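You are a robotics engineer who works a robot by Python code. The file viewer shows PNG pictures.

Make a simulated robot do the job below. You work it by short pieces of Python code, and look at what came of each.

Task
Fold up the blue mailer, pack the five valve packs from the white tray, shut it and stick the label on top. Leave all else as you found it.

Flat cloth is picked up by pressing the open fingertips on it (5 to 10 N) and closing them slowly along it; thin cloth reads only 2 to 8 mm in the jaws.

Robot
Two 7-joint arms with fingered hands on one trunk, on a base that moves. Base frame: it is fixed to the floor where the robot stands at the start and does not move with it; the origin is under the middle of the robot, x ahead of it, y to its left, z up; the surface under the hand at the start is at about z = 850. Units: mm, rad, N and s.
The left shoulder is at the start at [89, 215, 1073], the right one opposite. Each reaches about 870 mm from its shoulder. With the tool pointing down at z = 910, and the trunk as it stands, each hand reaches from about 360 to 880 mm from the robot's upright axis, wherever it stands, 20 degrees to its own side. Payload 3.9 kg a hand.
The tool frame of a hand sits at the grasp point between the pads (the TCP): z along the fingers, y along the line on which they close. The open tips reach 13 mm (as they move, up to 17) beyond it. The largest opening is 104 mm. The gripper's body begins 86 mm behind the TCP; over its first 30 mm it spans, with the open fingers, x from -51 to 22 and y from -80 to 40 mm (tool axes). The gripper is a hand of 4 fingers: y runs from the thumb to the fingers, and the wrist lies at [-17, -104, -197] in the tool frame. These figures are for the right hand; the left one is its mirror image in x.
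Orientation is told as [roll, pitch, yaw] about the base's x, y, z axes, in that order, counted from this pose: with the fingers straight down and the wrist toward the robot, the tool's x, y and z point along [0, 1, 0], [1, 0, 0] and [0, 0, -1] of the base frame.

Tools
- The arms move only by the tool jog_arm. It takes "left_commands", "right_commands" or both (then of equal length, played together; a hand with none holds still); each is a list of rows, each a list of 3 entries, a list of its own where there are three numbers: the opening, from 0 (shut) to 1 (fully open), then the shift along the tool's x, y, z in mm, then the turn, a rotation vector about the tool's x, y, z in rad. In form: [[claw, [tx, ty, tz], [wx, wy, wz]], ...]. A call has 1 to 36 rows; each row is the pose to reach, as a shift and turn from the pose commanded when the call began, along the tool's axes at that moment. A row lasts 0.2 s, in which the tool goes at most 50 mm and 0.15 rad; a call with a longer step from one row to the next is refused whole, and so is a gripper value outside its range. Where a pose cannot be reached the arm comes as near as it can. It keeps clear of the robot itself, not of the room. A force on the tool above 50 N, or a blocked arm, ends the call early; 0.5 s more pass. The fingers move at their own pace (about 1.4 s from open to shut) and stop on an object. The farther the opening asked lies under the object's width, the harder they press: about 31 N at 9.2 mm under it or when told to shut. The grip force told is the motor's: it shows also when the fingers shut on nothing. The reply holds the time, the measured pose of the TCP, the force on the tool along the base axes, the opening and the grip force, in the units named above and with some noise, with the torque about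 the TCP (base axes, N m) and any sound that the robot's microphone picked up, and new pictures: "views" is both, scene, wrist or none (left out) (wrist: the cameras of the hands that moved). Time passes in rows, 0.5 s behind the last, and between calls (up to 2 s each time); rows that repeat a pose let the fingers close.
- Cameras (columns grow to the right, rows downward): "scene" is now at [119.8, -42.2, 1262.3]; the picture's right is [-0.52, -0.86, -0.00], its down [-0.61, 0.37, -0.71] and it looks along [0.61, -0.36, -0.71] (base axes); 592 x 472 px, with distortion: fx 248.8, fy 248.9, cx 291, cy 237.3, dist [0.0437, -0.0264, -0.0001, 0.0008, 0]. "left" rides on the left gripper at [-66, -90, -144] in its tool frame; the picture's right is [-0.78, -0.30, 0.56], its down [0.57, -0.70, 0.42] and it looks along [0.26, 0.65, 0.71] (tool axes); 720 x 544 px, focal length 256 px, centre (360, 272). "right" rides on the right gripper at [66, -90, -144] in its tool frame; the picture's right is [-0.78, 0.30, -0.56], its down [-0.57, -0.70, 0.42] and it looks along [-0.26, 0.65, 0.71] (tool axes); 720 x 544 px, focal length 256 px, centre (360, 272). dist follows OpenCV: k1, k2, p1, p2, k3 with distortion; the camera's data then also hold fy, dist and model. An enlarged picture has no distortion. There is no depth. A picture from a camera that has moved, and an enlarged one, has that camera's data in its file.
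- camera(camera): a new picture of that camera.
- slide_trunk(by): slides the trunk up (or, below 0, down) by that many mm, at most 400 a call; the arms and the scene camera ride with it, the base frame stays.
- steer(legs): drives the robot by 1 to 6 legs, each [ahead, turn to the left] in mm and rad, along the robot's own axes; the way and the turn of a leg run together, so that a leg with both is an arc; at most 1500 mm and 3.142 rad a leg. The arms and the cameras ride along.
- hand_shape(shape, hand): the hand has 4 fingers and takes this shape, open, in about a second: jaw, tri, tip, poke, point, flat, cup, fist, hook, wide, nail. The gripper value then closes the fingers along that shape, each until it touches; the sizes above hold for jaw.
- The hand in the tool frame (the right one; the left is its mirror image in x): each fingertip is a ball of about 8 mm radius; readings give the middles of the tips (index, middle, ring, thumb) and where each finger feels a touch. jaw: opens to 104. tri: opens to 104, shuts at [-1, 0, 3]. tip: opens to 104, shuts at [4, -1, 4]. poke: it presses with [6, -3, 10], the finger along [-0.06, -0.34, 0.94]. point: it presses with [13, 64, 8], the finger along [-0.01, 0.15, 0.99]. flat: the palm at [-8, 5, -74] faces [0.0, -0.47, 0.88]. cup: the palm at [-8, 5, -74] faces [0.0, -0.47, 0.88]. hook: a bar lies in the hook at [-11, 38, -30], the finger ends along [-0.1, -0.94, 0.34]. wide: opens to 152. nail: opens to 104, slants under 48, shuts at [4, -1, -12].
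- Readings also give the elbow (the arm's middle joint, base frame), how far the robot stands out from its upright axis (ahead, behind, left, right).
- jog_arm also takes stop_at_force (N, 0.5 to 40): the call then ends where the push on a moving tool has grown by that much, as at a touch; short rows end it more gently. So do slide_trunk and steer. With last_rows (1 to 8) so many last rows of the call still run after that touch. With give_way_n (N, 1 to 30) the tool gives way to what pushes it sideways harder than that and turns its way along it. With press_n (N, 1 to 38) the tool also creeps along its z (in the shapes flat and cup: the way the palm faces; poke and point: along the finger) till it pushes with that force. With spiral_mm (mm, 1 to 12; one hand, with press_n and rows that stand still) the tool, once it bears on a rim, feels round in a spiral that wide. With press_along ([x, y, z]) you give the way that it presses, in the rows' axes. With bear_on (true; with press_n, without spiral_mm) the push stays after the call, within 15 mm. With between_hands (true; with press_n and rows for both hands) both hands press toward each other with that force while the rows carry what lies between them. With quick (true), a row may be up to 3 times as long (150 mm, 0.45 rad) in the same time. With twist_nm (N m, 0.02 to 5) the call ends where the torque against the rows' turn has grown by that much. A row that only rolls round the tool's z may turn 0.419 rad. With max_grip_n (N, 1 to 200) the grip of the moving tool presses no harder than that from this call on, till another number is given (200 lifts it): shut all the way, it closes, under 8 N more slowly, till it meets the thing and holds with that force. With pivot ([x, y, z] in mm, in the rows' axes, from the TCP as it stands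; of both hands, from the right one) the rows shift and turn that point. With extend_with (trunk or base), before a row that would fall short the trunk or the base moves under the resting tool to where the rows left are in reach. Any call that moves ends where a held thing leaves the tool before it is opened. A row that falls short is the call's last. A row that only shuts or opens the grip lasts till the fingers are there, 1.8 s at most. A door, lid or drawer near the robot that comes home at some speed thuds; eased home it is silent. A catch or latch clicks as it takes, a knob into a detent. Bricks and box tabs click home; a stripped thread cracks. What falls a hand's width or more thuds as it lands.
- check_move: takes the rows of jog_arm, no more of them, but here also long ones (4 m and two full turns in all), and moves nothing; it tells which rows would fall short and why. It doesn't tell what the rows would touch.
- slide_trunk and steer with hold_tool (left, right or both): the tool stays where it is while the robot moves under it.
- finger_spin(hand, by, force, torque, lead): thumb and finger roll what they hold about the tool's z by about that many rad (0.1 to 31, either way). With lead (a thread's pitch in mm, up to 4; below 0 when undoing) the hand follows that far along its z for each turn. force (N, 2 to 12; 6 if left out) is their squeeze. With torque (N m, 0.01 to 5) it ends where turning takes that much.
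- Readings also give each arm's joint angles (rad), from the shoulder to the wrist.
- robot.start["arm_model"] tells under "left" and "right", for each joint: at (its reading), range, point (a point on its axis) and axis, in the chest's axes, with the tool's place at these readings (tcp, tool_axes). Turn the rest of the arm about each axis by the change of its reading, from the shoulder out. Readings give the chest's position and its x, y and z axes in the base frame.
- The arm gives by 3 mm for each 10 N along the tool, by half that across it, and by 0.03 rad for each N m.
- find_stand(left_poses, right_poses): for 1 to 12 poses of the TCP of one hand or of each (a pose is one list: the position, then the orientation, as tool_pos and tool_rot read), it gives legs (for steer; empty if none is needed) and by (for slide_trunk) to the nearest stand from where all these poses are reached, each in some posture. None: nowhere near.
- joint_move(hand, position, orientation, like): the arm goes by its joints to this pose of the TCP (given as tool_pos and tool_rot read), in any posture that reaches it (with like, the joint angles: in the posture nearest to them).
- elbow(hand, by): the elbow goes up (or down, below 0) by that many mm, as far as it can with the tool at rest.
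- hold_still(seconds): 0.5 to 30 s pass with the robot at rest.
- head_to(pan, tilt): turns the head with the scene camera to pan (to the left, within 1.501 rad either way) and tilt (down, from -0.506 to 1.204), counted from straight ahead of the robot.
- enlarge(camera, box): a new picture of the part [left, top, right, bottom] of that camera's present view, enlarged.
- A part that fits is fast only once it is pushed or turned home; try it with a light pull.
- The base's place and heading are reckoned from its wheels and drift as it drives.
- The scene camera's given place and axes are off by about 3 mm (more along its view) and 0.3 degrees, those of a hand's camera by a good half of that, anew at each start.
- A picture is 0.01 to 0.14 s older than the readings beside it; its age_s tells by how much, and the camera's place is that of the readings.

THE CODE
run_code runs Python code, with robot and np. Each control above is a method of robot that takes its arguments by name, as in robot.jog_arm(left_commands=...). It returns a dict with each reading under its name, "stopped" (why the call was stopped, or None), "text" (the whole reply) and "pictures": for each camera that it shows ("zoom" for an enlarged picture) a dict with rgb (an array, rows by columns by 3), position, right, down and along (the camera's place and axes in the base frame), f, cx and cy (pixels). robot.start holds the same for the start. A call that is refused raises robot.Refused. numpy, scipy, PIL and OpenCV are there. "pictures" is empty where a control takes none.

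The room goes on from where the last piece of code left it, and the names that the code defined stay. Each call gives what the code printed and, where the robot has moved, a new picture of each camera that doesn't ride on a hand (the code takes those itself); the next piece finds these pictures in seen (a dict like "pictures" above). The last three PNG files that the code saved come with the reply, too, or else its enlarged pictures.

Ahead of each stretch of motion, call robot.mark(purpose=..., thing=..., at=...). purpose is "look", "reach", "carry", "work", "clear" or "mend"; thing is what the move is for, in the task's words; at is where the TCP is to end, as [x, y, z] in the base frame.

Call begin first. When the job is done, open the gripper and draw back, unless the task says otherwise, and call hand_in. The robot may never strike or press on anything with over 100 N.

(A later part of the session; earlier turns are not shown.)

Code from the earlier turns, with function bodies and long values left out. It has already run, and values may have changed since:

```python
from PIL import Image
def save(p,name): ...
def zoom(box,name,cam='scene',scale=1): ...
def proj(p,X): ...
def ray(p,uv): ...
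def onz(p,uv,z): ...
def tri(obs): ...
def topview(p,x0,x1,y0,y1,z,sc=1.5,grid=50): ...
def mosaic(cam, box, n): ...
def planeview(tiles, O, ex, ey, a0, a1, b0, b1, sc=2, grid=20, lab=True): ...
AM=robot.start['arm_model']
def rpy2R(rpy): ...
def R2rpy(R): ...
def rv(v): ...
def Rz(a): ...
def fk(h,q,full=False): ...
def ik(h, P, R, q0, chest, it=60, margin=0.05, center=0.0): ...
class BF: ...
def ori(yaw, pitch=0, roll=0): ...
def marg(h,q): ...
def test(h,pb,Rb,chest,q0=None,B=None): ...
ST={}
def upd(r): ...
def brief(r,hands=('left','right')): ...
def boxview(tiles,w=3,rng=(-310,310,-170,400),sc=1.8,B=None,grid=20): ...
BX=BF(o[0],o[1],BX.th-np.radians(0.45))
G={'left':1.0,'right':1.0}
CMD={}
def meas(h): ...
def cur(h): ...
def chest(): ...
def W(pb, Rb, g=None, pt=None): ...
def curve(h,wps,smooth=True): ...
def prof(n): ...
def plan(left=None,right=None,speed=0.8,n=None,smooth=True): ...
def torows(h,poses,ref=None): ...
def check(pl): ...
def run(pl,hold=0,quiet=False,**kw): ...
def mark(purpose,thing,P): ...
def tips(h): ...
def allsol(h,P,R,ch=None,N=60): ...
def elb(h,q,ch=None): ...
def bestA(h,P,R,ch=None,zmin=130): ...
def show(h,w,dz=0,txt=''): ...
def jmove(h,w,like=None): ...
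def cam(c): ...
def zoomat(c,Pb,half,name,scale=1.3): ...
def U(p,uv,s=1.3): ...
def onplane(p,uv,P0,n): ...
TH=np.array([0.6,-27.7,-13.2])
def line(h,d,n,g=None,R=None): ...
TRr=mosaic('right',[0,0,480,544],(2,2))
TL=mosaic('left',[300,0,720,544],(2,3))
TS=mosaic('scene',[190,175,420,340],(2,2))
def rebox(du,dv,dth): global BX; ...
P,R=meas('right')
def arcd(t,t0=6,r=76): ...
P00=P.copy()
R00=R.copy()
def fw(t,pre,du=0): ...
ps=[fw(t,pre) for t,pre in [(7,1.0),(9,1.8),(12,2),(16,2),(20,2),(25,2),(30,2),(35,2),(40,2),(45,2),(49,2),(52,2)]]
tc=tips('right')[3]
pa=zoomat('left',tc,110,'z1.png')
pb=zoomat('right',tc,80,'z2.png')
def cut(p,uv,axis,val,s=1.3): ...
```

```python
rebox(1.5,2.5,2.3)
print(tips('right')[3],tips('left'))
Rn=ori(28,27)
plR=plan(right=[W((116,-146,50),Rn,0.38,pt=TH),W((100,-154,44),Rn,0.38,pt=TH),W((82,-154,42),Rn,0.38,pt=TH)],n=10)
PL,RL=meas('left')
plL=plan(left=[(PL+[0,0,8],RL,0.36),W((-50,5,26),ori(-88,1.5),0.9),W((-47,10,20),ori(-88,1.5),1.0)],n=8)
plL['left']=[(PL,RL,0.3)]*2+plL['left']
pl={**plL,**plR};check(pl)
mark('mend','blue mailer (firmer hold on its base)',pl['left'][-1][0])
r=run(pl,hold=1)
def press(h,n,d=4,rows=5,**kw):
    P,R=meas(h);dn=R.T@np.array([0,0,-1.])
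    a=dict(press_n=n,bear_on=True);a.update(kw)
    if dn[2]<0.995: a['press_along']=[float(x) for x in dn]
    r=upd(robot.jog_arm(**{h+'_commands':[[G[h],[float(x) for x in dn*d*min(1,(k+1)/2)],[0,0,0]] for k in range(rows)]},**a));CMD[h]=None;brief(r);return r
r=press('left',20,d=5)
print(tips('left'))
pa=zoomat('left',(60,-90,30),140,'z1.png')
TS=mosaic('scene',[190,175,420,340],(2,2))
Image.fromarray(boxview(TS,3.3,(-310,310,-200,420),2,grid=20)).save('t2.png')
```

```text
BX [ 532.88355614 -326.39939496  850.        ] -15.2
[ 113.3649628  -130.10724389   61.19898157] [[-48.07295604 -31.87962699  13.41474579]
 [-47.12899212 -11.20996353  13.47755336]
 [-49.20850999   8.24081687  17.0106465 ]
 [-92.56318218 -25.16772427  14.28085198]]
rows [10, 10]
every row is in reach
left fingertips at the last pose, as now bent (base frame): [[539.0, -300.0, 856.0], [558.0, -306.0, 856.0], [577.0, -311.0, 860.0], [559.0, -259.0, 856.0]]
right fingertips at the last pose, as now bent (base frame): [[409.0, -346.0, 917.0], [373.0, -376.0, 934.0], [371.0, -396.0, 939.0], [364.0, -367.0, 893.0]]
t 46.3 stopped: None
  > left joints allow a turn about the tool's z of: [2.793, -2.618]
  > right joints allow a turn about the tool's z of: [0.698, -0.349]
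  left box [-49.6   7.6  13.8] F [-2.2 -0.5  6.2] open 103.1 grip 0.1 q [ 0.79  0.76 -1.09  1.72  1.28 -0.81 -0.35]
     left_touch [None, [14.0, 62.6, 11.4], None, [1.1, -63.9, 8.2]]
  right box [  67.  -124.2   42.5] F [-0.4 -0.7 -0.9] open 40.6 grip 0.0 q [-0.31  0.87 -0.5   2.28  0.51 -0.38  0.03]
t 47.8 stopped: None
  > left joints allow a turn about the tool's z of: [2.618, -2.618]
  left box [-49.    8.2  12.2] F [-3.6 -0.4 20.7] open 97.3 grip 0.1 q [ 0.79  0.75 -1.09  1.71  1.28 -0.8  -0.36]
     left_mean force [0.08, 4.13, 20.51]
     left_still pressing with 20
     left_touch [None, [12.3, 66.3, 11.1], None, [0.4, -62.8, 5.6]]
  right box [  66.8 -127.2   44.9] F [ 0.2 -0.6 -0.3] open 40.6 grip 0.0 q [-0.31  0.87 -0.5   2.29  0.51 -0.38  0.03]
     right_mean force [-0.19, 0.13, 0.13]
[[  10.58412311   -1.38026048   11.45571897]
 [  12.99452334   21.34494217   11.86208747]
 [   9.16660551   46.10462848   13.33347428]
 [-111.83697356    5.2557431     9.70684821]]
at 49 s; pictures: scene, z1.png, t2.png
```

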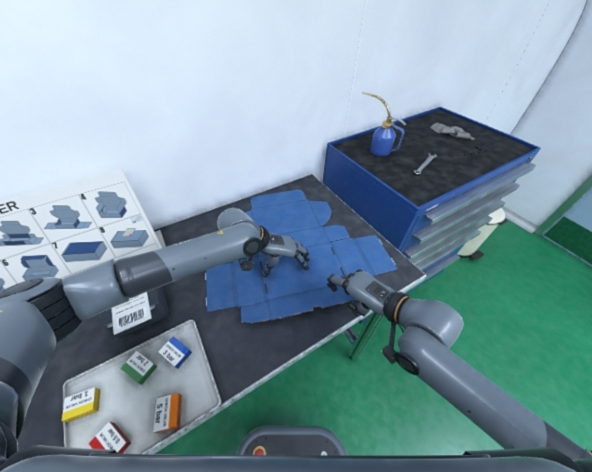

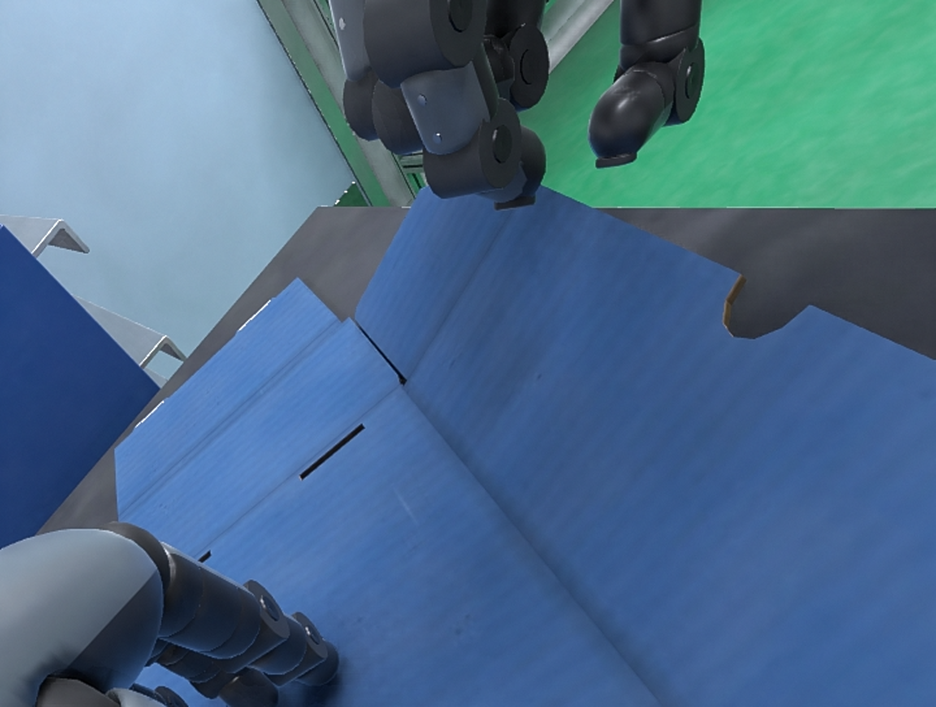

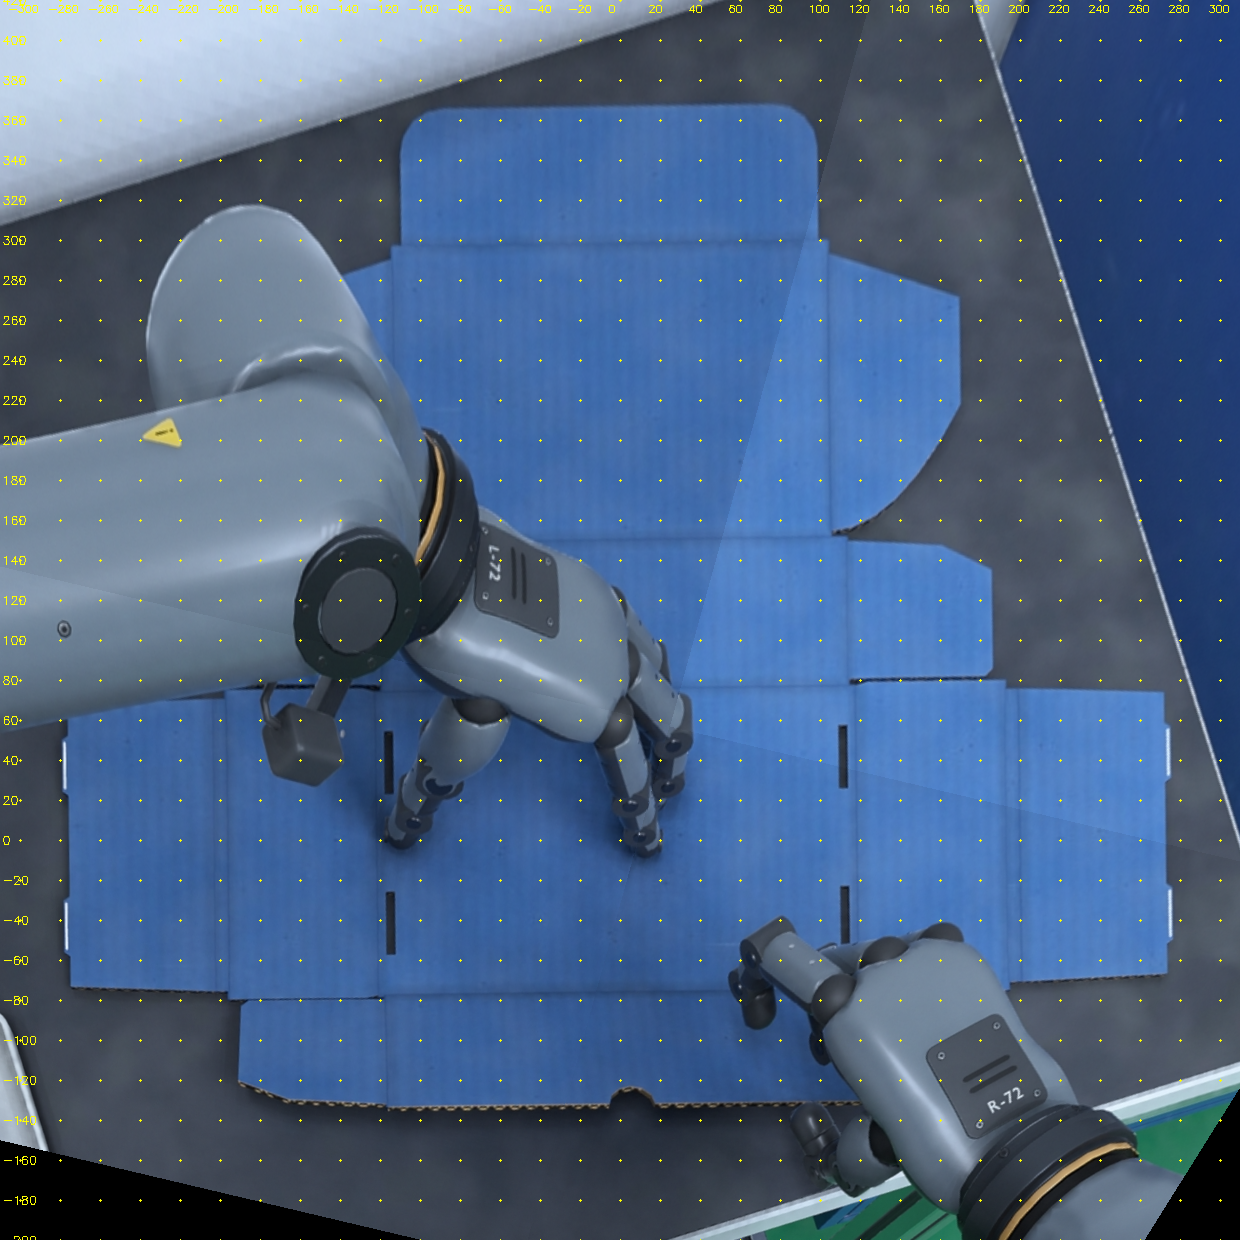

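```python
print('crease end',cut(pa,(404,383),2,3.3),'slot',cut(pa,(362,427),2,3.3),cut(pa,(302,477),2,3.3),'flap corner',cut(pa,(299,278),2,3.3))
for uv,u in [((742,274),9.5),((808,305),-11.5)]:
    q=cut(pa,uv,0,u);print(q,np.degrees(np.arctan2(q[2]-3.3,-76-q[1])),np.hypot(q[2]-3.3,-76-q[1]))
```

```text
crease end [118.4 -72.9   3.3] slot [112.9 -50.6   3.3] [112.4 -20.2   3.3] flap corner [273.6 -63.8   3.3]
[   9.5 -142.    32.5] 23.865760119632778 72.17090826641993
[ -11.5 -142.2   32.1] 23.511223530493346 72.19335149444164
at 49 s; pictures: none, as the robot has not moved
```

```python
rebox(0,3.5,0.4)
Rn=ori(26,27)
def fwall(t,r=67,u=98,d=10.2,Rb=None):
    a=np.radians(t);return W((u,-77-r*np.cos(a)-d*np.sin(a),1.5+r*np.sin(a)-d*np.cos(a)),Rn if Rb is None else Rb,0.38,pt=TH)
wps=[W((90,-166,33),Rn,pt=TH),W((96,-163,19),Rn,pt=TH),fwall(20,71),fwall(30,68)]+[fwall(t) for t in range(42,127,12)]
pl=plan(right=wps,speed=0.2);check(pl)
mark('work','blue mailer front wall',pl['right'][-1][0])
r=run(pl,hold=3)
print(tips('right'))
pa=zoomat('left',(60,-60,40),140,'z1.png')
```

```text
BX [ 536.26111387 -327.31705708  850.        ] -14.799999999999999
rows [20]
every row is in reach
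right fingertips at the last pose, as now bent (base frame): [[514.0, -394.0, 934.0], [478.0, -423.0, 951.0], [474.0, -443.0, 957.0], [467.0, -413.0, 911.0]]
t 53.9 stopped: None
  > right joints allow a turn about the tool's z of: [1.047, -0.349]
  left box [-49.3   4.7  14.2] F [-3.1  0.8 18.8] open 93.3 grip 0.1 q [ 0.79  0.76 -1.09  1.72  1.27 -0.81 -0.35]
     left_mean force [1.25, 3.29, 21.17]
     left_still pressing with 20
     left_touch [None, [10.8, 60.3, 12.3], None, [-4.5, -63.4, 9.4]]
  right box [ 84.9 -17.3  64.6] F [-0.2 -1.8  4. ] open 39.1 grip 0.0 q [ 0.07  0.78 -0.55  2.04  0.62 -0.5   0.08]
     right_mean force [-1.94, 0.7, 2.15]
     right_touch [None, None, None, [-5.3, -20.9, -6.5]]
[[ 68.41793454  -5.81066476  87.74350563]
 [104.71056421 -33.8995789  103.79055938]
 [125.27243913 -31.38836884 109.69336583]
 [ 98.04975477 -44.37037992  63.60342284]]
at 55 s; pictures: scene, z1.png
```

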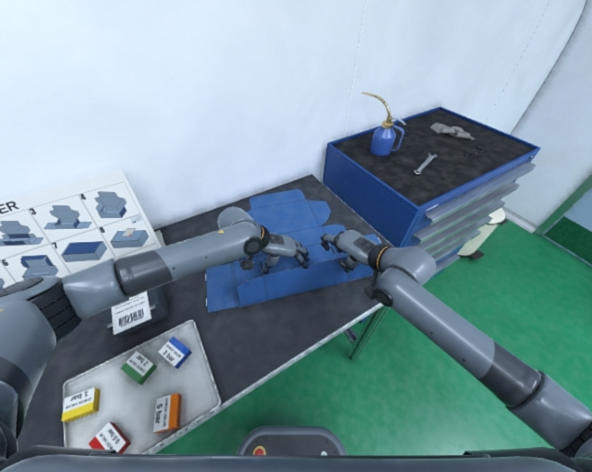

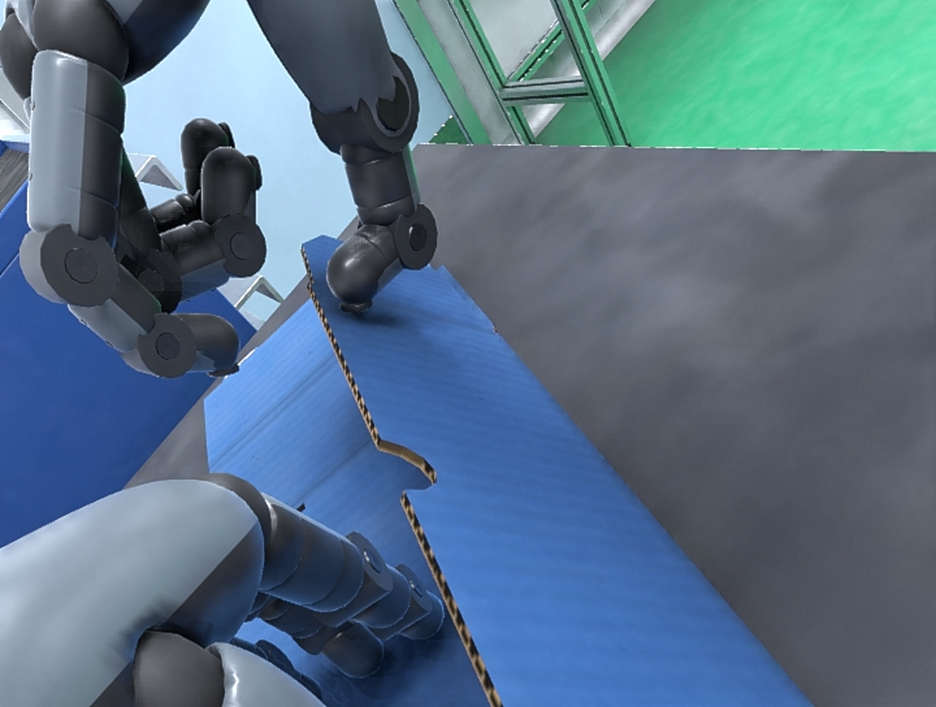

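```python
def wallang(p,uv,u,v0=-77,s=1.3):
    q=cut(p,uv,0,u,s);return q,round(np.degrees(np.arctan2(q[2]-1.5,v0-q[1])),1),round(np.hypot(q[2]-1.5,v0-q[1]),1)
print(wallang(pa,(377,442),10.5),wallang(pa,(405,495),-10.5))
pl=plan(right=[fwall(112,69),fwall(95,72),fwall(78,76,u=102)],speed=0.3)
mark('clear','blue mailer front wall',pl['right'][-1][0])
r=run(pl,hold=1)
pa=zoomat('left',(60,-60,40),140,'z1.png')
```

```text
(array([ 10.5, -31.8,  65.3]), np.float64(125.3), np.float64(78.2)) (array([-10.5, -32.5,  63.1]), np.float64(125.8), np.float64(76.0))
t 57.5 stopped: None
  > right joints allow a turn about the tool's z of: [1.047, -0.349]
  left box [-47.5   5.8  13.4] F [-1.9  0.9 20. ] open 94.6 grip 0.0 q [ 0.79  0.75 -1.09  1.72  1.27 -0.81 -0.36]
     left_still pressing with 20
     left_touch [None, [10.9, 64.4, 12.0], None, [-3.3, -65.3, 7.9]]
  right box [ 90.3 -72.8  74.5] F [ 0.3 -0.3  0.7] open 39.7 grip 0.0 q [-0.12  0.86 -0.47  2.22  0.6  -0.49  0.08]
     right_touch [None, None, None, [-3.9, -21.6, -4.6]]
at 58 s; pictures: scene, z1.png
```

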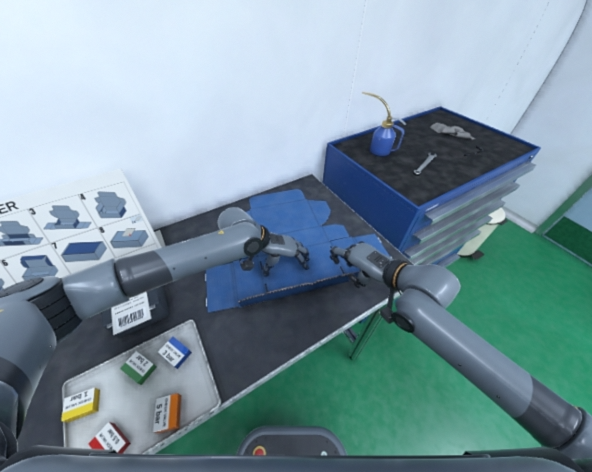

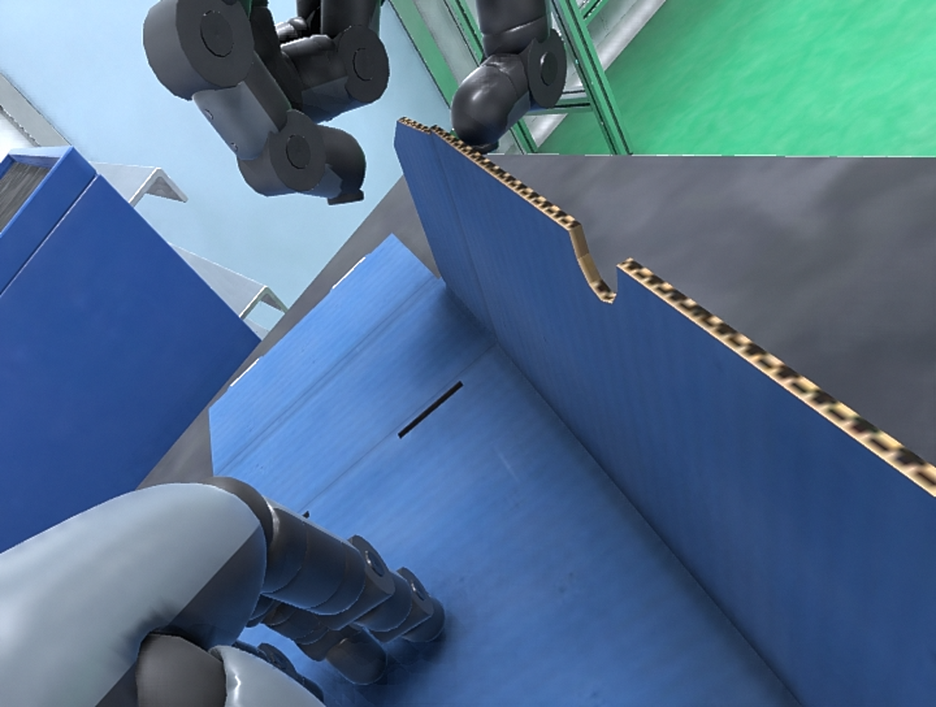

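```python
print(wallang(pa,(574,227),10.5),wallang(pa,(622,264),-10.5))
r=upd(robot.hold_still(seconds=1.5));print(np.round(np.array(r['right_mean force'])@BX.M,2) if 'right_mean force' in r else r['text'],r.get('right_touch'))
```

```text
(array([ 10.5, -92. ,  74.5]), np.float64(78.4), np.float64(74.5)) (array([-10.5, -92.5,  73.4]), np.float64(77.8), np.float64(73.6))
[-0.02 -0.58 -0.32] [None, None, None, [-3.8, -22.1, -4.3]]
at 62 s; pictures: scene
```

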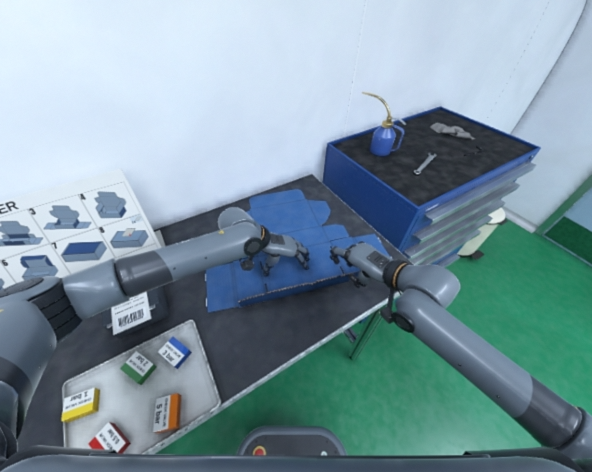

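```python
PL,RL=meas('left')
plR=plan(right=[fwall(58,70,u=100)],n=6)
plL=plan(left=[(PL+[0,0,9],RL,1.0),W((-48,28,23),ori(-88,1.0),1.0),W((-48,33,17),ori(-88,1.0),1.0)],n=5)
plL['left']=[(PL,RL,1.0)]+plL['left']
pl={**plL,**plR}
mark('reach','blue mailer (hold its base further back)',pl['left'][-1][0])
r=run(pl,quiet=True)
r=press('left',18,d=5,rows=4)
print(tips('left'),tips('right')[3])
pa=zoomat('left',(60,-60,40),140,'z1.png')
```

```text
t 65.0 stopped: None
  > left joints allow a turn about the tool's z of: [1.396, -2.967]
  left box [-50.6  29.6  13.1] F [-7.6 -5.7 21.9] open 103.8 grip 0.0 q [ 0.82  0.72 -1.07  1.62  1.35 -0.82 -0.45]
     left_mean force [-3.56, 6.2, 20.73]
     left_still pressing with 18
     left_touch [None, [11.3, 61.2, 11.8], None, [0.2, -62.1, 6.9]]
  right box [ 84.9 -94.2  55.1] F [-0.4 -0.7  0.1] open 39.9 grip 0.2 q [-0.2   0.85 -0.48  2.22  0.56 -0.44  0.06]
     right_mean force [-0.4, 0.29, -0.07]
[[   8.85377957   19.29615363   12.43759577]
 [   7.69802397   42.87480162   11.06588596]
 [   8.04350336   66.78938918   14.45898865]
 [-111.60775424   27.87186162    8.75437618]] [  97.5395006  -122.84283412   53.91185494]
at 65 s; pictures: scene, z1.png
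```

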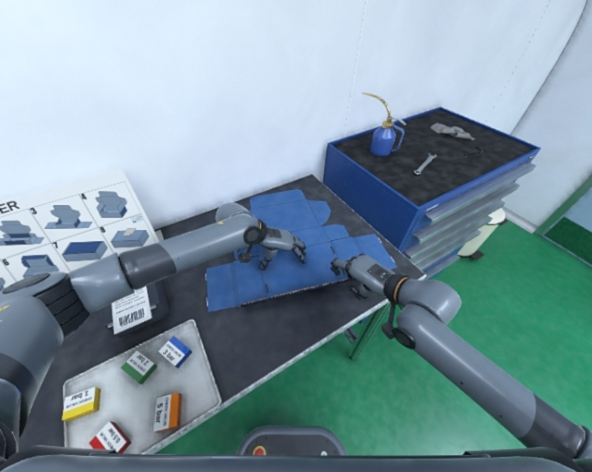

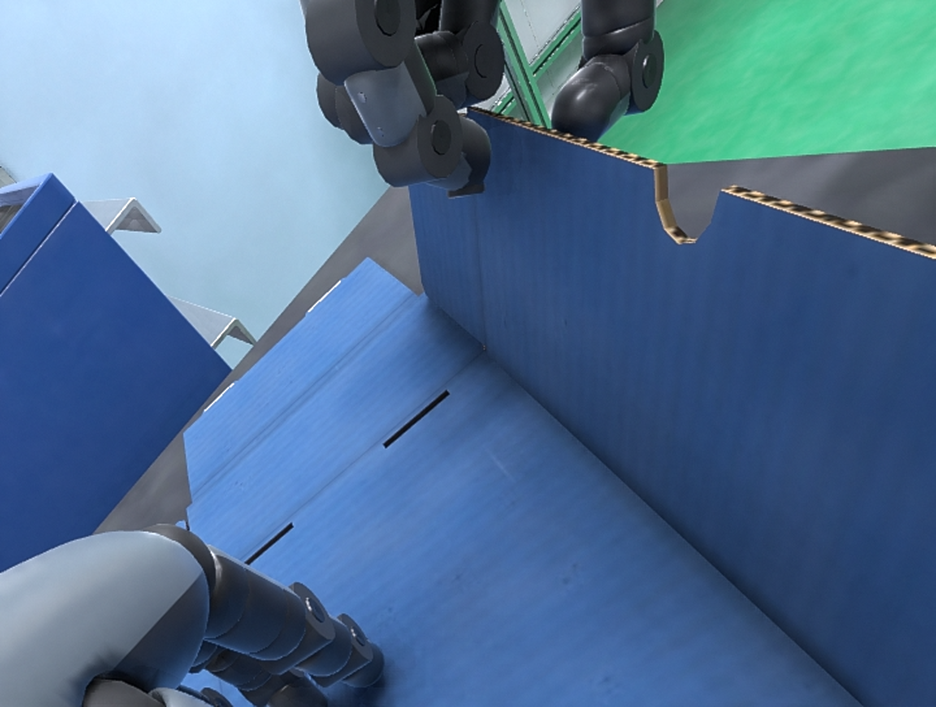

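```python
print('crease end',cut(pa,(485,349),2,3.3),'slot',cut(pa,(447,393),2,3.3),cut(pa,(386,444),2,3.3),cut(pa,(292,524),2,3.3),'flap corner',cut(pa,(368,258),2,3.3),'crease',cut(pa,(860,705),2,3.3))
print(wallang(pa,(660,168),10.5),wallang(pa,(724,190),-10.5))
```

```text
crease end [122.6 -72.4   3.3] slot [115.5 -51.4   3.3] [115.3 -21.1   3.3] [114.3  29.7   3.3] flap corner [277.2 -62.8   3.3] crease [-76.8 -75.3   3.3]
(array([  10.5, -104.2,   72. ]), np.float64(68.9), np.float64(75.6)) (array([ -10.5, -104.7,   71.6]), np.float64(68.4), np.float64(75.4))
at 65 s; pictures: none, as the robot has not moved
```

```python
rebox(1,2.3,0.7)
wps=[fwall(t,66,u=100) for t in (70,85,100,115,130)]+[fwall(143,64,u=100,Rb=ori(24,22)),fwall(156,63,u=100,Rb=ori(22,17)),fwall(168,62,u=100,Rb=ori(22,13))]
pl=plan(right=wps,speed=0.28);check(pl)
mark('work','blue mailer front wall',pl['right'][-1][0])
r=run(pl,hold=3)
print(tips('right'))
pa=zoomat('left',(60,-50,30),140,'z1.png')
```

```text
BX [ 538.2293619  -328.87140571  850.        ] -14.1
rows [15]
every row is in reach
right fingertips at the last pose, as now bent (base frame): [[545.0, -407.0, 885.0], [513.0, -432.0, 912.0], [510.0, -452.0, 919.0], [493.0, -423.0, 874.0]]
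t 69.1 stopped: None
  > right joints allow a turn about the tool's z of: [1.571, -3.491]
  left box [-50.3  27.5  12.5] F [ 2.4  4.2 16.8] open 94.4 grip 0.1 q [ 0.83  0.71 -1.08  1.6   1.34 -0.82 -0.45]
     left_mean force [4.35, -2.82, 16.95]
     left_still pressing with 18
     left_touch [None, [7.6, 62.6, 11.8], None, [-2.1, -64.8, 7.9]]
  right box [90.5  3.9 38.6] F [  0.  -19.5  34.6] open 41.3 grip 0.1 q [ 0.28  0.7  -0.62  1.88  0.59 -0.79  0.17]
     right_mean force [-19.69, 2.96, 34.34]
     right_touch [None, None, None, [-4.2, -22.3, -6.9]]
[[ 72.67054174  21.29222965  56.55060634]
 [104.59666754  -4.57955077  82.53182012]
 [124.56315361  -2.02267539  90.1961415 ]
 [102.02794926 -25.10236437  45.63390949]]
at 70 s; pictures: scene, z1.png
```

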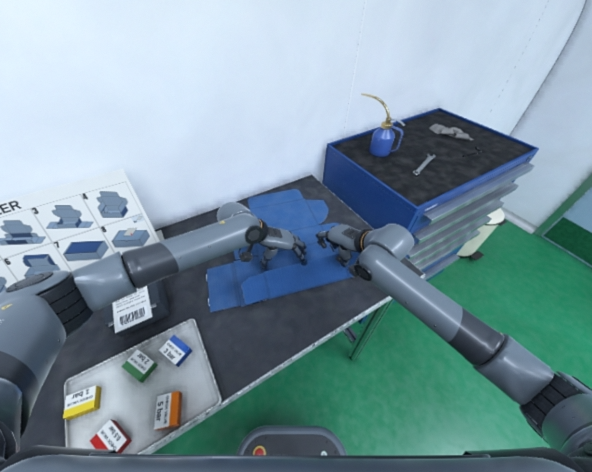

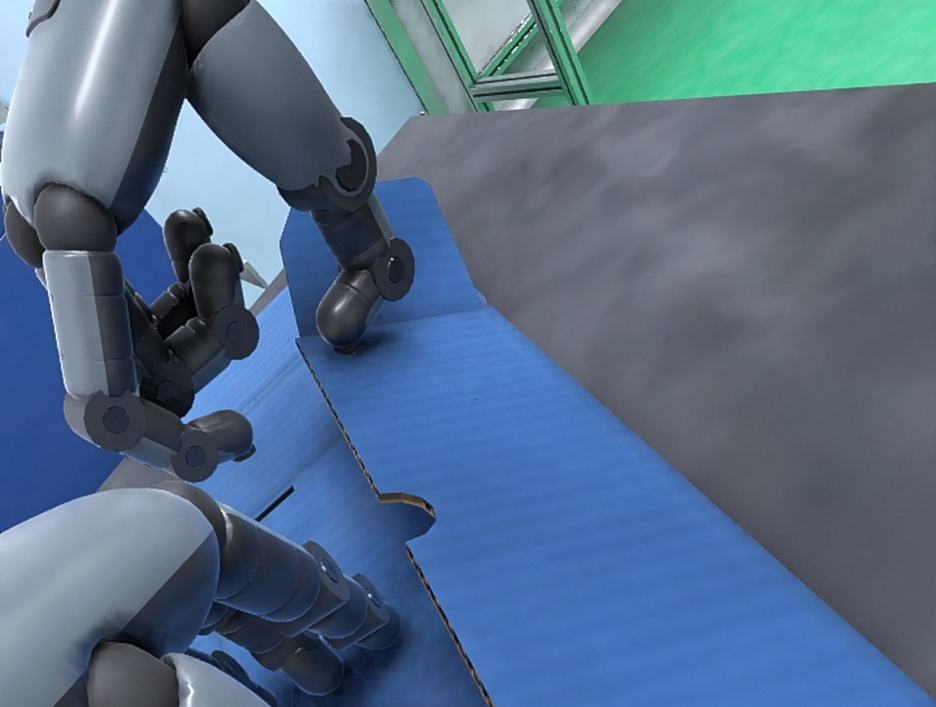

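```python
print(wallang(pa,(381,498),10.5),wallang(pa,(408,545),-10.5))
wps=[fwall(150,63,u=100,Rb=ori(22,15)),fwall(135,66,u=97,Rb=ori(20,17)),fwall(115,68,u=94,Rb=ori(18,18)),fwall(95,70,u=92,Rb=ori(18,18)),fwall(72,74,u=90,Rb=ori(18,18))]
pl=plan(right=wps,speed=0.28)
mark('clear','blue mailer front wall',pl['right'][-1][0])
r=run(pl,hold=1)
print(tips('right'))
pa=zoomat('left',(60,-60,40),140,'z1.png')
pc=zoom([190,200,420,340],'z2.png',scale=2)
```

```text
(array([ 10.5, -10.9,  44.8]), np.float64(146.8), np.float64(79.0)) (array([-10.5, -11.9,  44.4]), np.float64(146.6), np.float64(78.0))
t 72.8 stopped: None
  > right joints allow a turn about the tool's z of: [1.222, -4.887]
  left box [-49.8  27.8  12.6] F [-2.1 -4.2 18.4] open 93.0 grip 0.0 q [ 0.82  0.72 -1.07  1.62  1.34 -0.83 -0.44]
     left_still pressing with 18
     left_touch [None, [12.2, 62.7, 12.3], None, [-3.6, -65.1, 8.8]]
  right box [ 83.1 -76.8  46.4] F [-0.   1.2  0.4] open 41.2 grip 0.2 q [-0.08  0.74 -0.53  2.18  0.38 -0.72  0.26]
[[  67.47384101  -59.70710844   66.50034325]
 [  99.01023424  -89.27012665   88.75194671]
 [ 119.48525774  -88.49026005   95.39312285]
 [  93.61582354 -107.78644881   49.91258335]]
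at 74 s; pictures: scene, z1.png, z2.png
```

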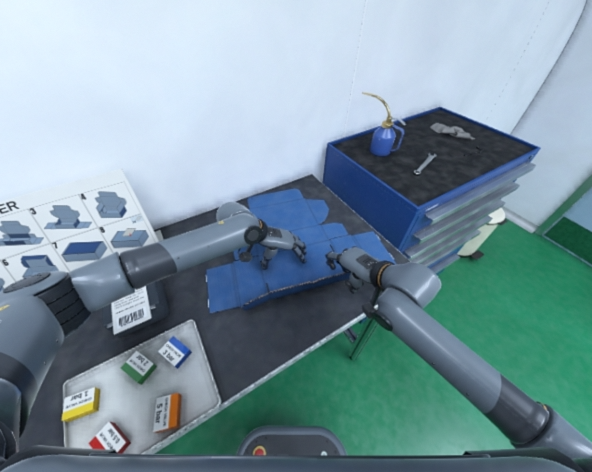

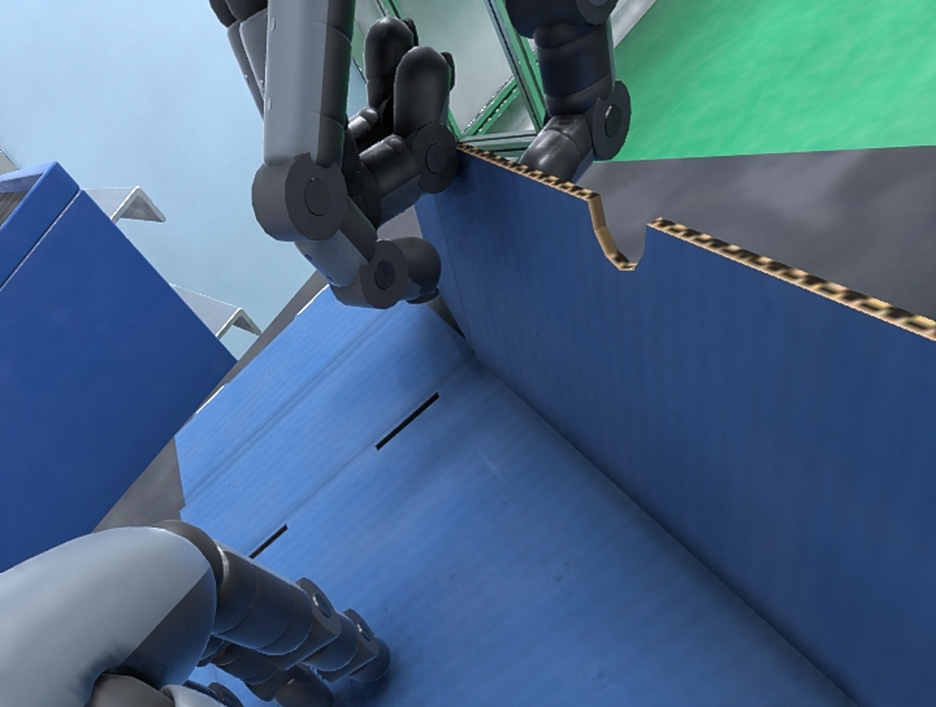

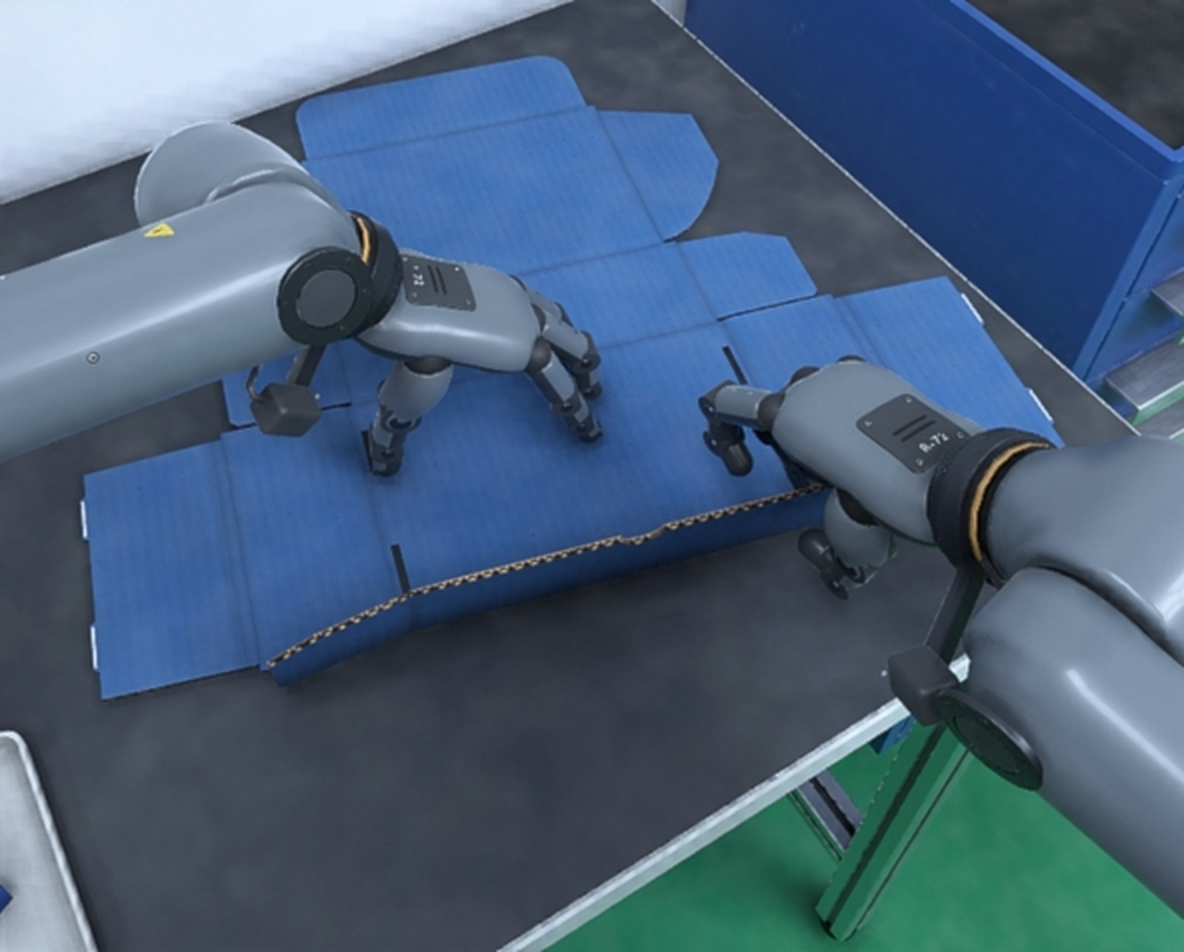

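```python
print('crease end',cut(pa,(475,356),2,3.3),'slot',cut(pa,(437,395),2,3.3),cut(pa,(378,447),2,3.3),cut(pa,(286,526),2,3.3),'crease',cut(pa,(858,705),2,3.3))
print(wallang(pa,(592,197),10.5),wallang(pa,(650,222),-10.5))
print('scene: wall corner',cut(pc,(407,595),2,76,2),'ear corner',cut(pc,(316,638),2,73,2),'ear tip',cut(pc,(270,665),2,58,2),'notch',cut(pc,(619,539),2,76,2))
def cur(h):
    P,R=meas(h)
    if CMD.get(h) is not None and np.linalg.norm(ST[h+'_force'])>2.5: return CMD[h]
    return P,R
```

```text
crease end [121.1 -67.9   3.3] slot [117.  -47.9   3.3] [115.5 -17.6   3.3] [114.3  32.9   3.3] crease [-77.  -75.    3.3]
(array([ 10.5, -90.6,  77. ]), np.float64(79.8), np.float64(76.7)) (array([-10.5, -91.3,  76.5]), np.float64(79.2), np.float64(76.4))
scene: wall corner [-114.5 -101.2   76. ] ear corner [-159.2 -110.7   73. ] ear tip [-182.5 -110.9   58. ] notch [ -9.4 -97.   76. ]
at 74 s; pictures: none, as the robot has not moved
```

```python
rebox(0.5,3.5,2.0)
def Tm(R=np.eye(3),t=(0,0,0)):
    T=np.eye(4);T[:3,:3]=R;T[:3,3]=t;return T
def hinge(p,axis,deg):
    R=rv(np.array(axis,float)*np.radians(deg));p=np.array([p[0],p[1],1.5]);return Tm(R,p-R@p)
def rect(u0,u1,v0,v1): return [(u0,v0),(u1,v0),(u1,v1),(u0,v1)]
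A0=dict(front=77,back=0,lid=0,tuck=0,dL=0,dR=0,fL=-15,fR=-15,bL=0,bR=0,oL=0,oR=0,sL=0,sR=0,iL=0,iR=0)
def panels(A,T0=np.eye(4)):
    out={}
    out['base']=(T0,rect(-121.5,121.5,-77,77))
    Tf=T0@hinge((0,-77),(-1,0,0),A['front']);out['front']=(Tf,rect(-118.5,118.5,-153,-77))
    Tb=T0@hinge((0,77),(1,0,0),A['back']);out['back']=(Tb,rect(-118.5,118.5,77,153))
    Tl=Tb@hinge((0,153),(1,0,0),A['lid']);out['lid']=(Tl,rect(-110.5,110.5,153,304))
    Tt=Tl@hinge((0,304),(1,0,0),A['tuck']);out['tuck']=(Tt,[(-106,304),(106,304),(106,354),(100,368),(86,374),(-86,374),(-100,368),(-106,354)])
    ear=[(118.5,80),(187,80),(191,84),(191,135),(165,148.5),(118.5,151)]
    for s,n in((1,'R'),(-1,'L')):
        ax=(0,-s,0)
        out['f'+n]=(Tf@hinge((s*118.5,0),ax,A['f'+n]),[(s*a,-b) for a,b in ear])
        out['b'+n]=(Tb@hinge((s*118.5,0),ax,A['b'+n]),[(s*a,b) for a,b in ear])
        out['d'+n]=(Tl@hinge((s*110.5,0),ax,A['d'+n]),[(s*a,b) for a,b in [(110.5,156.5),(127,162),(141,173),(153,186),(165,202),(176,219),(176,274),(110.5,297)]])
        To=T0@hinge((s*121.5,0),ax,A['o'+n]);out['o'+n]=(To,rect(s*121.5,s*197.5,-78.5,78.5))
        Ts=To@hinge((s*197.5,0),ax,A['s'+n]);out['s'+n]=(Ts,rect(s*197.5,s*204,-74,74))
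        out['i'+n]=(Ts@hinge((s*204,0),ax,A['i'+n]),[(s*204,-74),(s*278,-71.5),(s*278,71.5),(s*204,74)])
    return out
def ppt(pn,name,u,v,off=0): return (pn[name][0]@np.array([u,v,1.5+off,1]))[:3]
def pdist(X,T,poly):
    L=(X-T[:3,3])@T[:3,:3];P=np.array(poly,float);Q=np.roll(P,-1,0);e=Q-P
    d=L[:,None,:2]-P[None];t=np.clip((d*e).sum(2)/(e*e).sum(1),0,1)
    dd=np.linalg.norm(d-t[...,None]*e,axis=2).min(1)
    cr=e[None,:,0]*d[...,1]-e[None,:,1]*d[...,0];ins=(cr>=0).all(1)|(cr<=0).all(1)
    dd[ins]=0
    return np.hypot(dd,np.maximum(np.abs(L[:,2]-1.5)-1.5,0))
def chain(name,pts,rs,step=6):
    o=[]
    for i in range(len(pts)-1):
        a,b=np.array(pts[i],float),np.array(pts[i+1],float);n=max(1,int(np.linalg.norm(b-a)/max(step,rs[i]*0.5)))
        for k in range(n+1): o.append((f'{name}{i}',a+(b-a)*k/n,rs[i]+(rs[i+1]-rs[i])*k/n))
    return o
def handmodel(h,shape,g):
    o=[];y=8+51.5*g
    def fing(nm,x0,xs):
        x=xs+(x0-xs)*g
        if g>0.99: return chain(nm,[(x,y,3),(x,57.5,-17),(x,54,-42),(x0,42,-84)],[8.3,10,11.5,12])
        return chain(nm,[(x,y,3.5),(x,y+8*(1-g)-2*g,-15),(x,y+20*(1-g)-5*g,-39),(x0,42,-84)],[8.3,10,11.5,12])
    if shape=='nail' and g<0.47:
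        yy=7+50.5*g
        o+=chain('index',[(9.8,yy,-12.6),(10.5,yy+17,-17.5),(11.5,yy+24+(0.38-g)*18,-41),(12,42,-84)],[8.3,10,11.5,12])
        o+=chain('thumb',[(0.6,-yy-1.5,-13.2),(0,-yy-26,-23.5),(0,-yy-29,-52),(0,-42,-100)],[8.7,11.5,15,20])
    else:
        o+=fing('index',12,7)
        o+=chain('thumb',[(0,-y,2),(0,-y-14*(1-g)+1*g,-22),(0,-y-28*(1-g)+6*g,-51),(0,-42,-100)],[8.7,11.5,15,20])
    if shape in('nail','tip'):
        o+=chain('middle',[(-10.5,-3,-44),(-11,13,-34),(-11,35,-44),(-11,42,-84)],[8.3,10,11.5,12])
        o+=chain('ring',[(-30,-7,-51),(-31,9,-38),(-33,31,-46),(-35,40,-86)],[8.3,10,11.5,12])
    else:
        o+=fing('middle',-11,-11)+fing('ring',-35,-30)
    for x in(5,-15,-33): o+=chain('palm',[(x,28,-96),(x,-45,-145)],[18,22])
    o+=chain('wrist',[(-17,-58,-162),(-17,-104,-197)],[38,48])
    o+=chain('cam',[(66,-90,-144),(72,-106,-162)],[20,20])+chain('cam',[(72,-106,-162),(20,-70,-172)],[8,8])
    m=np.array([-1,1,1]) if h=='left' else np.ones(3)
    return [a for a,_,_ in o],np.array([p*m for _,p,_ in o]),np.array([r for _,_,r in o])
OBST={'cabinet':((515,-1400,0),(960,-675,970)),'disp':((565,45,850),(700,175,935)),'tray':((305,-10,850),(530,270,884)),'sheet':((680,0,850),(860,440,1130))}
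def handpts(h,w,shape,q=None):
    nm,p,r=handmodel(h,shape,w[2]);X=w[0]+p@w[1].T
    if q is not None:
        c=chest();pts=c[0]+fk(h,q,True)[2]@c[1].T
        a=np.array(AM[h]['point'][5])
        ch=chain('fore',[pts[5],pts[5]+(pts[4]-pts[5])*0.25,pts[4],pts[3],pts[2]],[48,52,45,55,55])
        nm=nm+[a for a,_,_ in ch];X=np.vstack([X,[p for _,p,_ in ch]]);r=np.r_[r,[r for _,_,r in ch]]
    return nm,X,r
def clear(h,w,shape,pn,q=None,lim=8,other=None):
    nm,X,r=handpts(h,w,shape,q);Xb=BX.inv(X);res={}
    def add(k,d):
        for i in np.where(d<lim)[0]:
            key=(k,nm[i] if nm[i][:5] in('index','thumb','middl') else nm[i][:-1]);res[key]=min(res.get(key,99),d[i])
    for k,(T,poly) in pn.items(): add(k,pdist(Xb,T,poly)-r)
    on=(X[:,0]>322-0.044*X[:,1]-r)&(X[:,1]>-632-r);add('table',np.where(on,Xb[:,2]-r,99))
    for k,(a,b) in OBST.items(): add(k,np.linalg.norm(X-np.clip(X,a,b),axis=1)-r-10)
    if other is not None: add('hand',(np.linalg.norm(X[:,None]-other[1][None],axis=2)-other[2][None]).min(1)-r-5)
    return ' '.join(f'{a}/{b}:{d:.0f}' for (a,b),d in sorted(res.items(),key=lambda t:t[1])[:7])
IXL=np.array([-12.2,58,3]);IXR=np.array([12.2,58,3])
def Ru(d): return rv([np.radians(d),0,0])
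def bwall(t,rho,beta=20,gam=8,u=-118,r=91,d=15):
    a=np.radians(t)
    return W((u,77+r*np.cos(a)+d*np.sin(a),1.5+r*np.sin(a)-d*np.cos(a)),Ru(rho)@ori(90-gam,-(90-beta)),1.0,pt=IXL)
q=None
for t,rho in [(15,0),(30,10),(50,22),(70,35),(90,48),(110,58),(125,65),(143,70)]:
    w=bwall(t,rho);A=dict(A0,back=t)
    b=bestA('left',w[0],w[1])
    print(t,rho,None if b is None else (round(b[0],2),np.round(b[1],2),np.round(b[2])),clear('left',w,'tip',panels(A),None if b is None else b[1]))
```

```text
BX [ 541.50210645 -330.20899426  850.        ] -12.1
15 0 (np.float64(0.89), array([ 1.09,  0.83, -1.24,  1.23,  1.91, -0.97,  2.11]), array([-452., -109.,  347.])) sheet/fore:-34 dL/index1:-7 dL/index0:-3 dL/index2:-2 table/index0:1 table/index1:8
30 10 (np.float64(0.76), array([ 0.67,  0.71, -0.64,  1.51,  1.25, -1.18,  2.24]), array([-472., -161.,  252.])) sheet/fore:-11 dL/index1:-7 dL/index2:-3 dL/index0:-3
50 22 (np.float64(0.75), array([ 0.43,  0.57, -0.44,  1.77,  0.87, -1.24,  2.23]), array([-469., -214.,  195.])) dL/index1:-7 dL/index2:-5 dL/index0:-2
70 35 (np.float64(0.54), array([ 0.24,  0.53, -0.45,  1.98,  0.57, -1.15,  2.22]), array([-480., -264.,  167.])) dL/index1:-7 dL/index2:-5 dL/index0:-1
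90 48 (np.float64(0.47), array([ 1.31,  1.22, -1.99,  2.05, -0.24, -0.56, -2.4 ]), array([-534., -136.,  426.])) dL/index1:-6 dL/index2:-6 dL/index0:-0
110 58 (np.float64(0.42), array([ 1.06,  1.2 , -1.85,  2.1 , -0.47, -0.78, -2.47]), array([-548., -149.,  379.])) dL/index1:-4 dL/index2:-4 dL/index0:1
125 65 (np.float64(0.44), array([ 1.16,  1.1 , -2.07,  2.07, -0.63, -0.98, -2.32]), array([-522., -132.,  381.])) dL/index2:-2 dL/index1:-2 dL/index0:2 dL/middle1:6 dL/middle2:6 lid/index0:8
143 70 (np.float64(0.49), array([-0.39,  0.28, -0.6 ,  2.03, -0.49, -0.41,  2.21]), array([-466., -469.,  138.])) dL/middle2:-0 dL/middle1:0 dL/index1:2 dL/index2:2 dL/index0:4 front/thumb0:6 dL/palm:7
at 74 s; pictures: none, as the robot has not moved
```

```python
PN=np.array([4,-1,-12.])
a=np.radians(77)
pp=np.array([38,-77-63*np.cos(a),1.5+63*np.sin(a)])
wp=W(pp,ori(0,13),0.38,pt=PN)
pl=plan(right=[W((60,-91,64),ori(8,15),0.38,pt=PN),wp],speed=0.4)
pn=panels(A0);oth=handpts('left',(*meas('left'),1.0),'jaw',np.array(ST['left_joint angles']))
for w in pl['right']: print(clear('right',w,'nail',pn,other=oth))
check(pl)
```

```text
front/middle0:2 front/ring:6 front/middle1:6
front/middle0:4 front/middle1:7 front/ring:7
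front/middle0:6 front/middle1:7
front/middle0:6 front/middle1:7
front/middle0:6 front/middle1:7 front/ring:8
front/middle0:6 front/middle1:6 front/ring:7
front/middle0:5 front/middle1:6 front/ring:6
front/middle0:5 front/middle1:5 front/ring:6
rows [8]
every row is in reach
right fingertips at the last pose, as now bent (base frame): [[473.0, -348.0, 917.0], [433.0, -361.0, 944.0], [424.0, -378.0, 951.0], [418.0, -346.0, 906.0]]
at 76 s; pictures: scene
```

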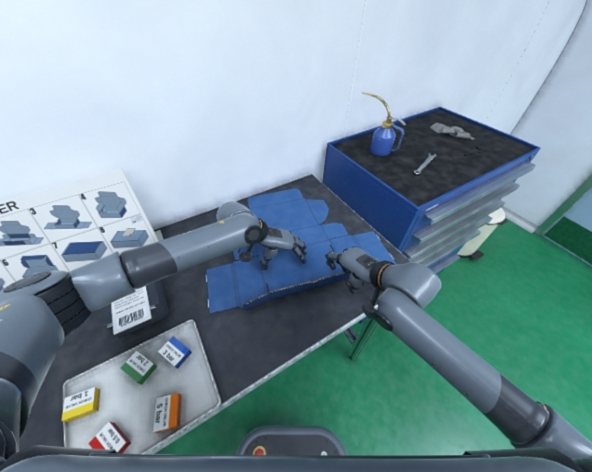

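```python
mark('reach','blue mailer front wall',wp[0])
pl['right']=[(P,R,g) for (P,R,_),g in zip(pl['right'],[.38,.38,.38,.38,.36,.33,.28,.2])]+[(wp[0],wp[1],0.0)]
r=run(pl,max_grip_n=8)
print(tips('right'))
pa=zoomat('left',(30,-80,50),110,'z1.png')
PL,RL=meas('left')
w0=W((-208,172,13),ori(86,-70),1.0,pt=IXL)
Lw=[(PL+[0,0,40],RL,1.0),W((-150,60,110),ori(-30,0),1.0),W((-200,130,120),ori(40,-30),1.0),W((-228,170,60),ori(80,-62),1.0,pt=IXL),w0]
pl=plan(left=Lw,speed=0.9);check(pl)
q=np.array(ST['left_joint angles']);oth=handpts('right',(*meas('right'),0.0),'nail',np.array(ST['right_joint angles']))
for w in pl['left']:
    q,ep,er=ik('left',w[0],w[1],q,chest(),center=0.1);print(np.round(q,2),round(ep),clear('left',w,'tip',pn,q,other=oth))
```

```text
t 80.5 stopped: None
  > right joints allow a turn about the tool's z of: [0.873, -5.236]
  left box [-49.2  25.9  13. ] F [-4.6 -3.7 18.8] open 92.4 grip 0.1 q [ 0.83  0.72 -1.07  1.62  1.34 -0.83 -0.44]
     left_still pressing with 18
     left_touch [None, [11.1, 62.6, 11.7], None, [-4.3, -63.8, 9.3]]
  right box [ 41.2 -87.8  50.2] F [0.1 2.  0.6] open 2.7 grip 7.5 q [-0.1   0.44 -0.62  2.18 -0.1  -1.04  0.53]
     right_touch [[9.5, -0.6, -7.3], None, None, [1.2, -3.7, -13.5]]
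[[  33.08291909  -85.40013724   63.50972595]
 [  52.32465685 -101.59780022   98.18610468]
 [  70.95097938 -107.11031749  105.45812381]
 [  39.64164936 -101.81598942   60.74877419]]
rows [29]
every row is in reach
left fingertips at the last pose, as now bent (base frame): [[754.0, -160.0, 852.0], [732.0, -155.0, 851.0], [710.0, -145.0, 853.0], [734.0, -196.0, 962.0]]
[ 0.83  0.73 -1.05  1.65  1.34 -0.85 -0.42] 0 
[ 0.85  0.77 -1.02  1.7   1.35 -0.9  -0.37] 0 
[ 0.83  0.84 -1.    1.81  1.25 -0.9  -0.17] 0 
[ 0.8   0.89 -0.99  1.88  1.13 -0.89  0.02] 0 
[ 0.76  0.92 -0.97  1.93  1.01 -0.9   0.21] 0 
[ 0.73  0.95 -0.96  1.98  0.9  -0.93  0.38] 0 
[ 0.69  0.96 -0.94  2.01  0.8  -0.98  0.54] 0 
[ 0.67  0.97 -0.93  2.03  0.71 -1.03  0.69] 0 
[ 0.65  0.98 -0.92  2.05  0.64 -1.1   0.83] 0 
[ 0.65  0.97 -0.92  2.05  0.58 -1.17  0.96] 0 
[ 0.67  0.97 -0.93  2.04  0.57 -1.25  1.08] 0 
[ 0.71  0.96 -0.94  2.01  0.59 -1.33  1.18] 0 
[ 0.76  0.95 -0.96  1.97  0.64 -1.39  1.29] 0 
[ 0.83  0.95 -0.99  1.92  0.72 -1.44  1.38] 0 
[ 0.89  0.96 -1.03  1.87  0.81 -1.47  1.48] 0 
[ 0.97  0.96 -1.08  1.81  0.92 -1.49  1.57] 0 
[ 1.04  0.96 -1.13  1.74  1.03 -1.5   1.65] 0 
[ 1.1   0.96 -1.17  1.67  1.15 -1.49  1.71] 0 
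[ 1.15  0.96 -1.21  1.6   1.26 -1.48  1.77] 0 
[ 1.18  0.97 -1.23  1.54  1.37 -1.45  1.82] 0 
[ 1.19  0.98 -1.24  1.5   1.46 -1.42  1.87] 0 
[ 1.18  1.   -1.23  1.47  1.54 -1.39  1.92] 0 
[ 1.16  1.01 -1.21  1.45  1.61 -1.35  1.97] 0 
[ 1.13  1.03 -1.18  1.44  1.67 -1.31  2.02] 0 sheet/fore:1
[ 1.08  1.05 -1.14  1.43  1.73 -1.27  2.06] 0 sheet/fore:-11
[ 1.03  1.07 -1.09  1.43  1.78 -1.21  2.11] 0 sheet/fore:-26 sheet/wrist:-7
[ 0.97  1.06 -1.05  1.42  1.81 -1.15  2.13] 0 sheet/fore:-46 sheet/wrist:-25
[ 0.9   1.02 -1.01  1.38  1.8  -1.09  2.12] 0 sheet/fore:-62 sheet/wrist:-29
[ 0.86  0.99 -0.97  1.36  1.79 -1.06  2.11] 0 sheet/fore:-62 sheet/wrist:-31 table/index0:3
at 82 s; pictures: scene, z1.png
```

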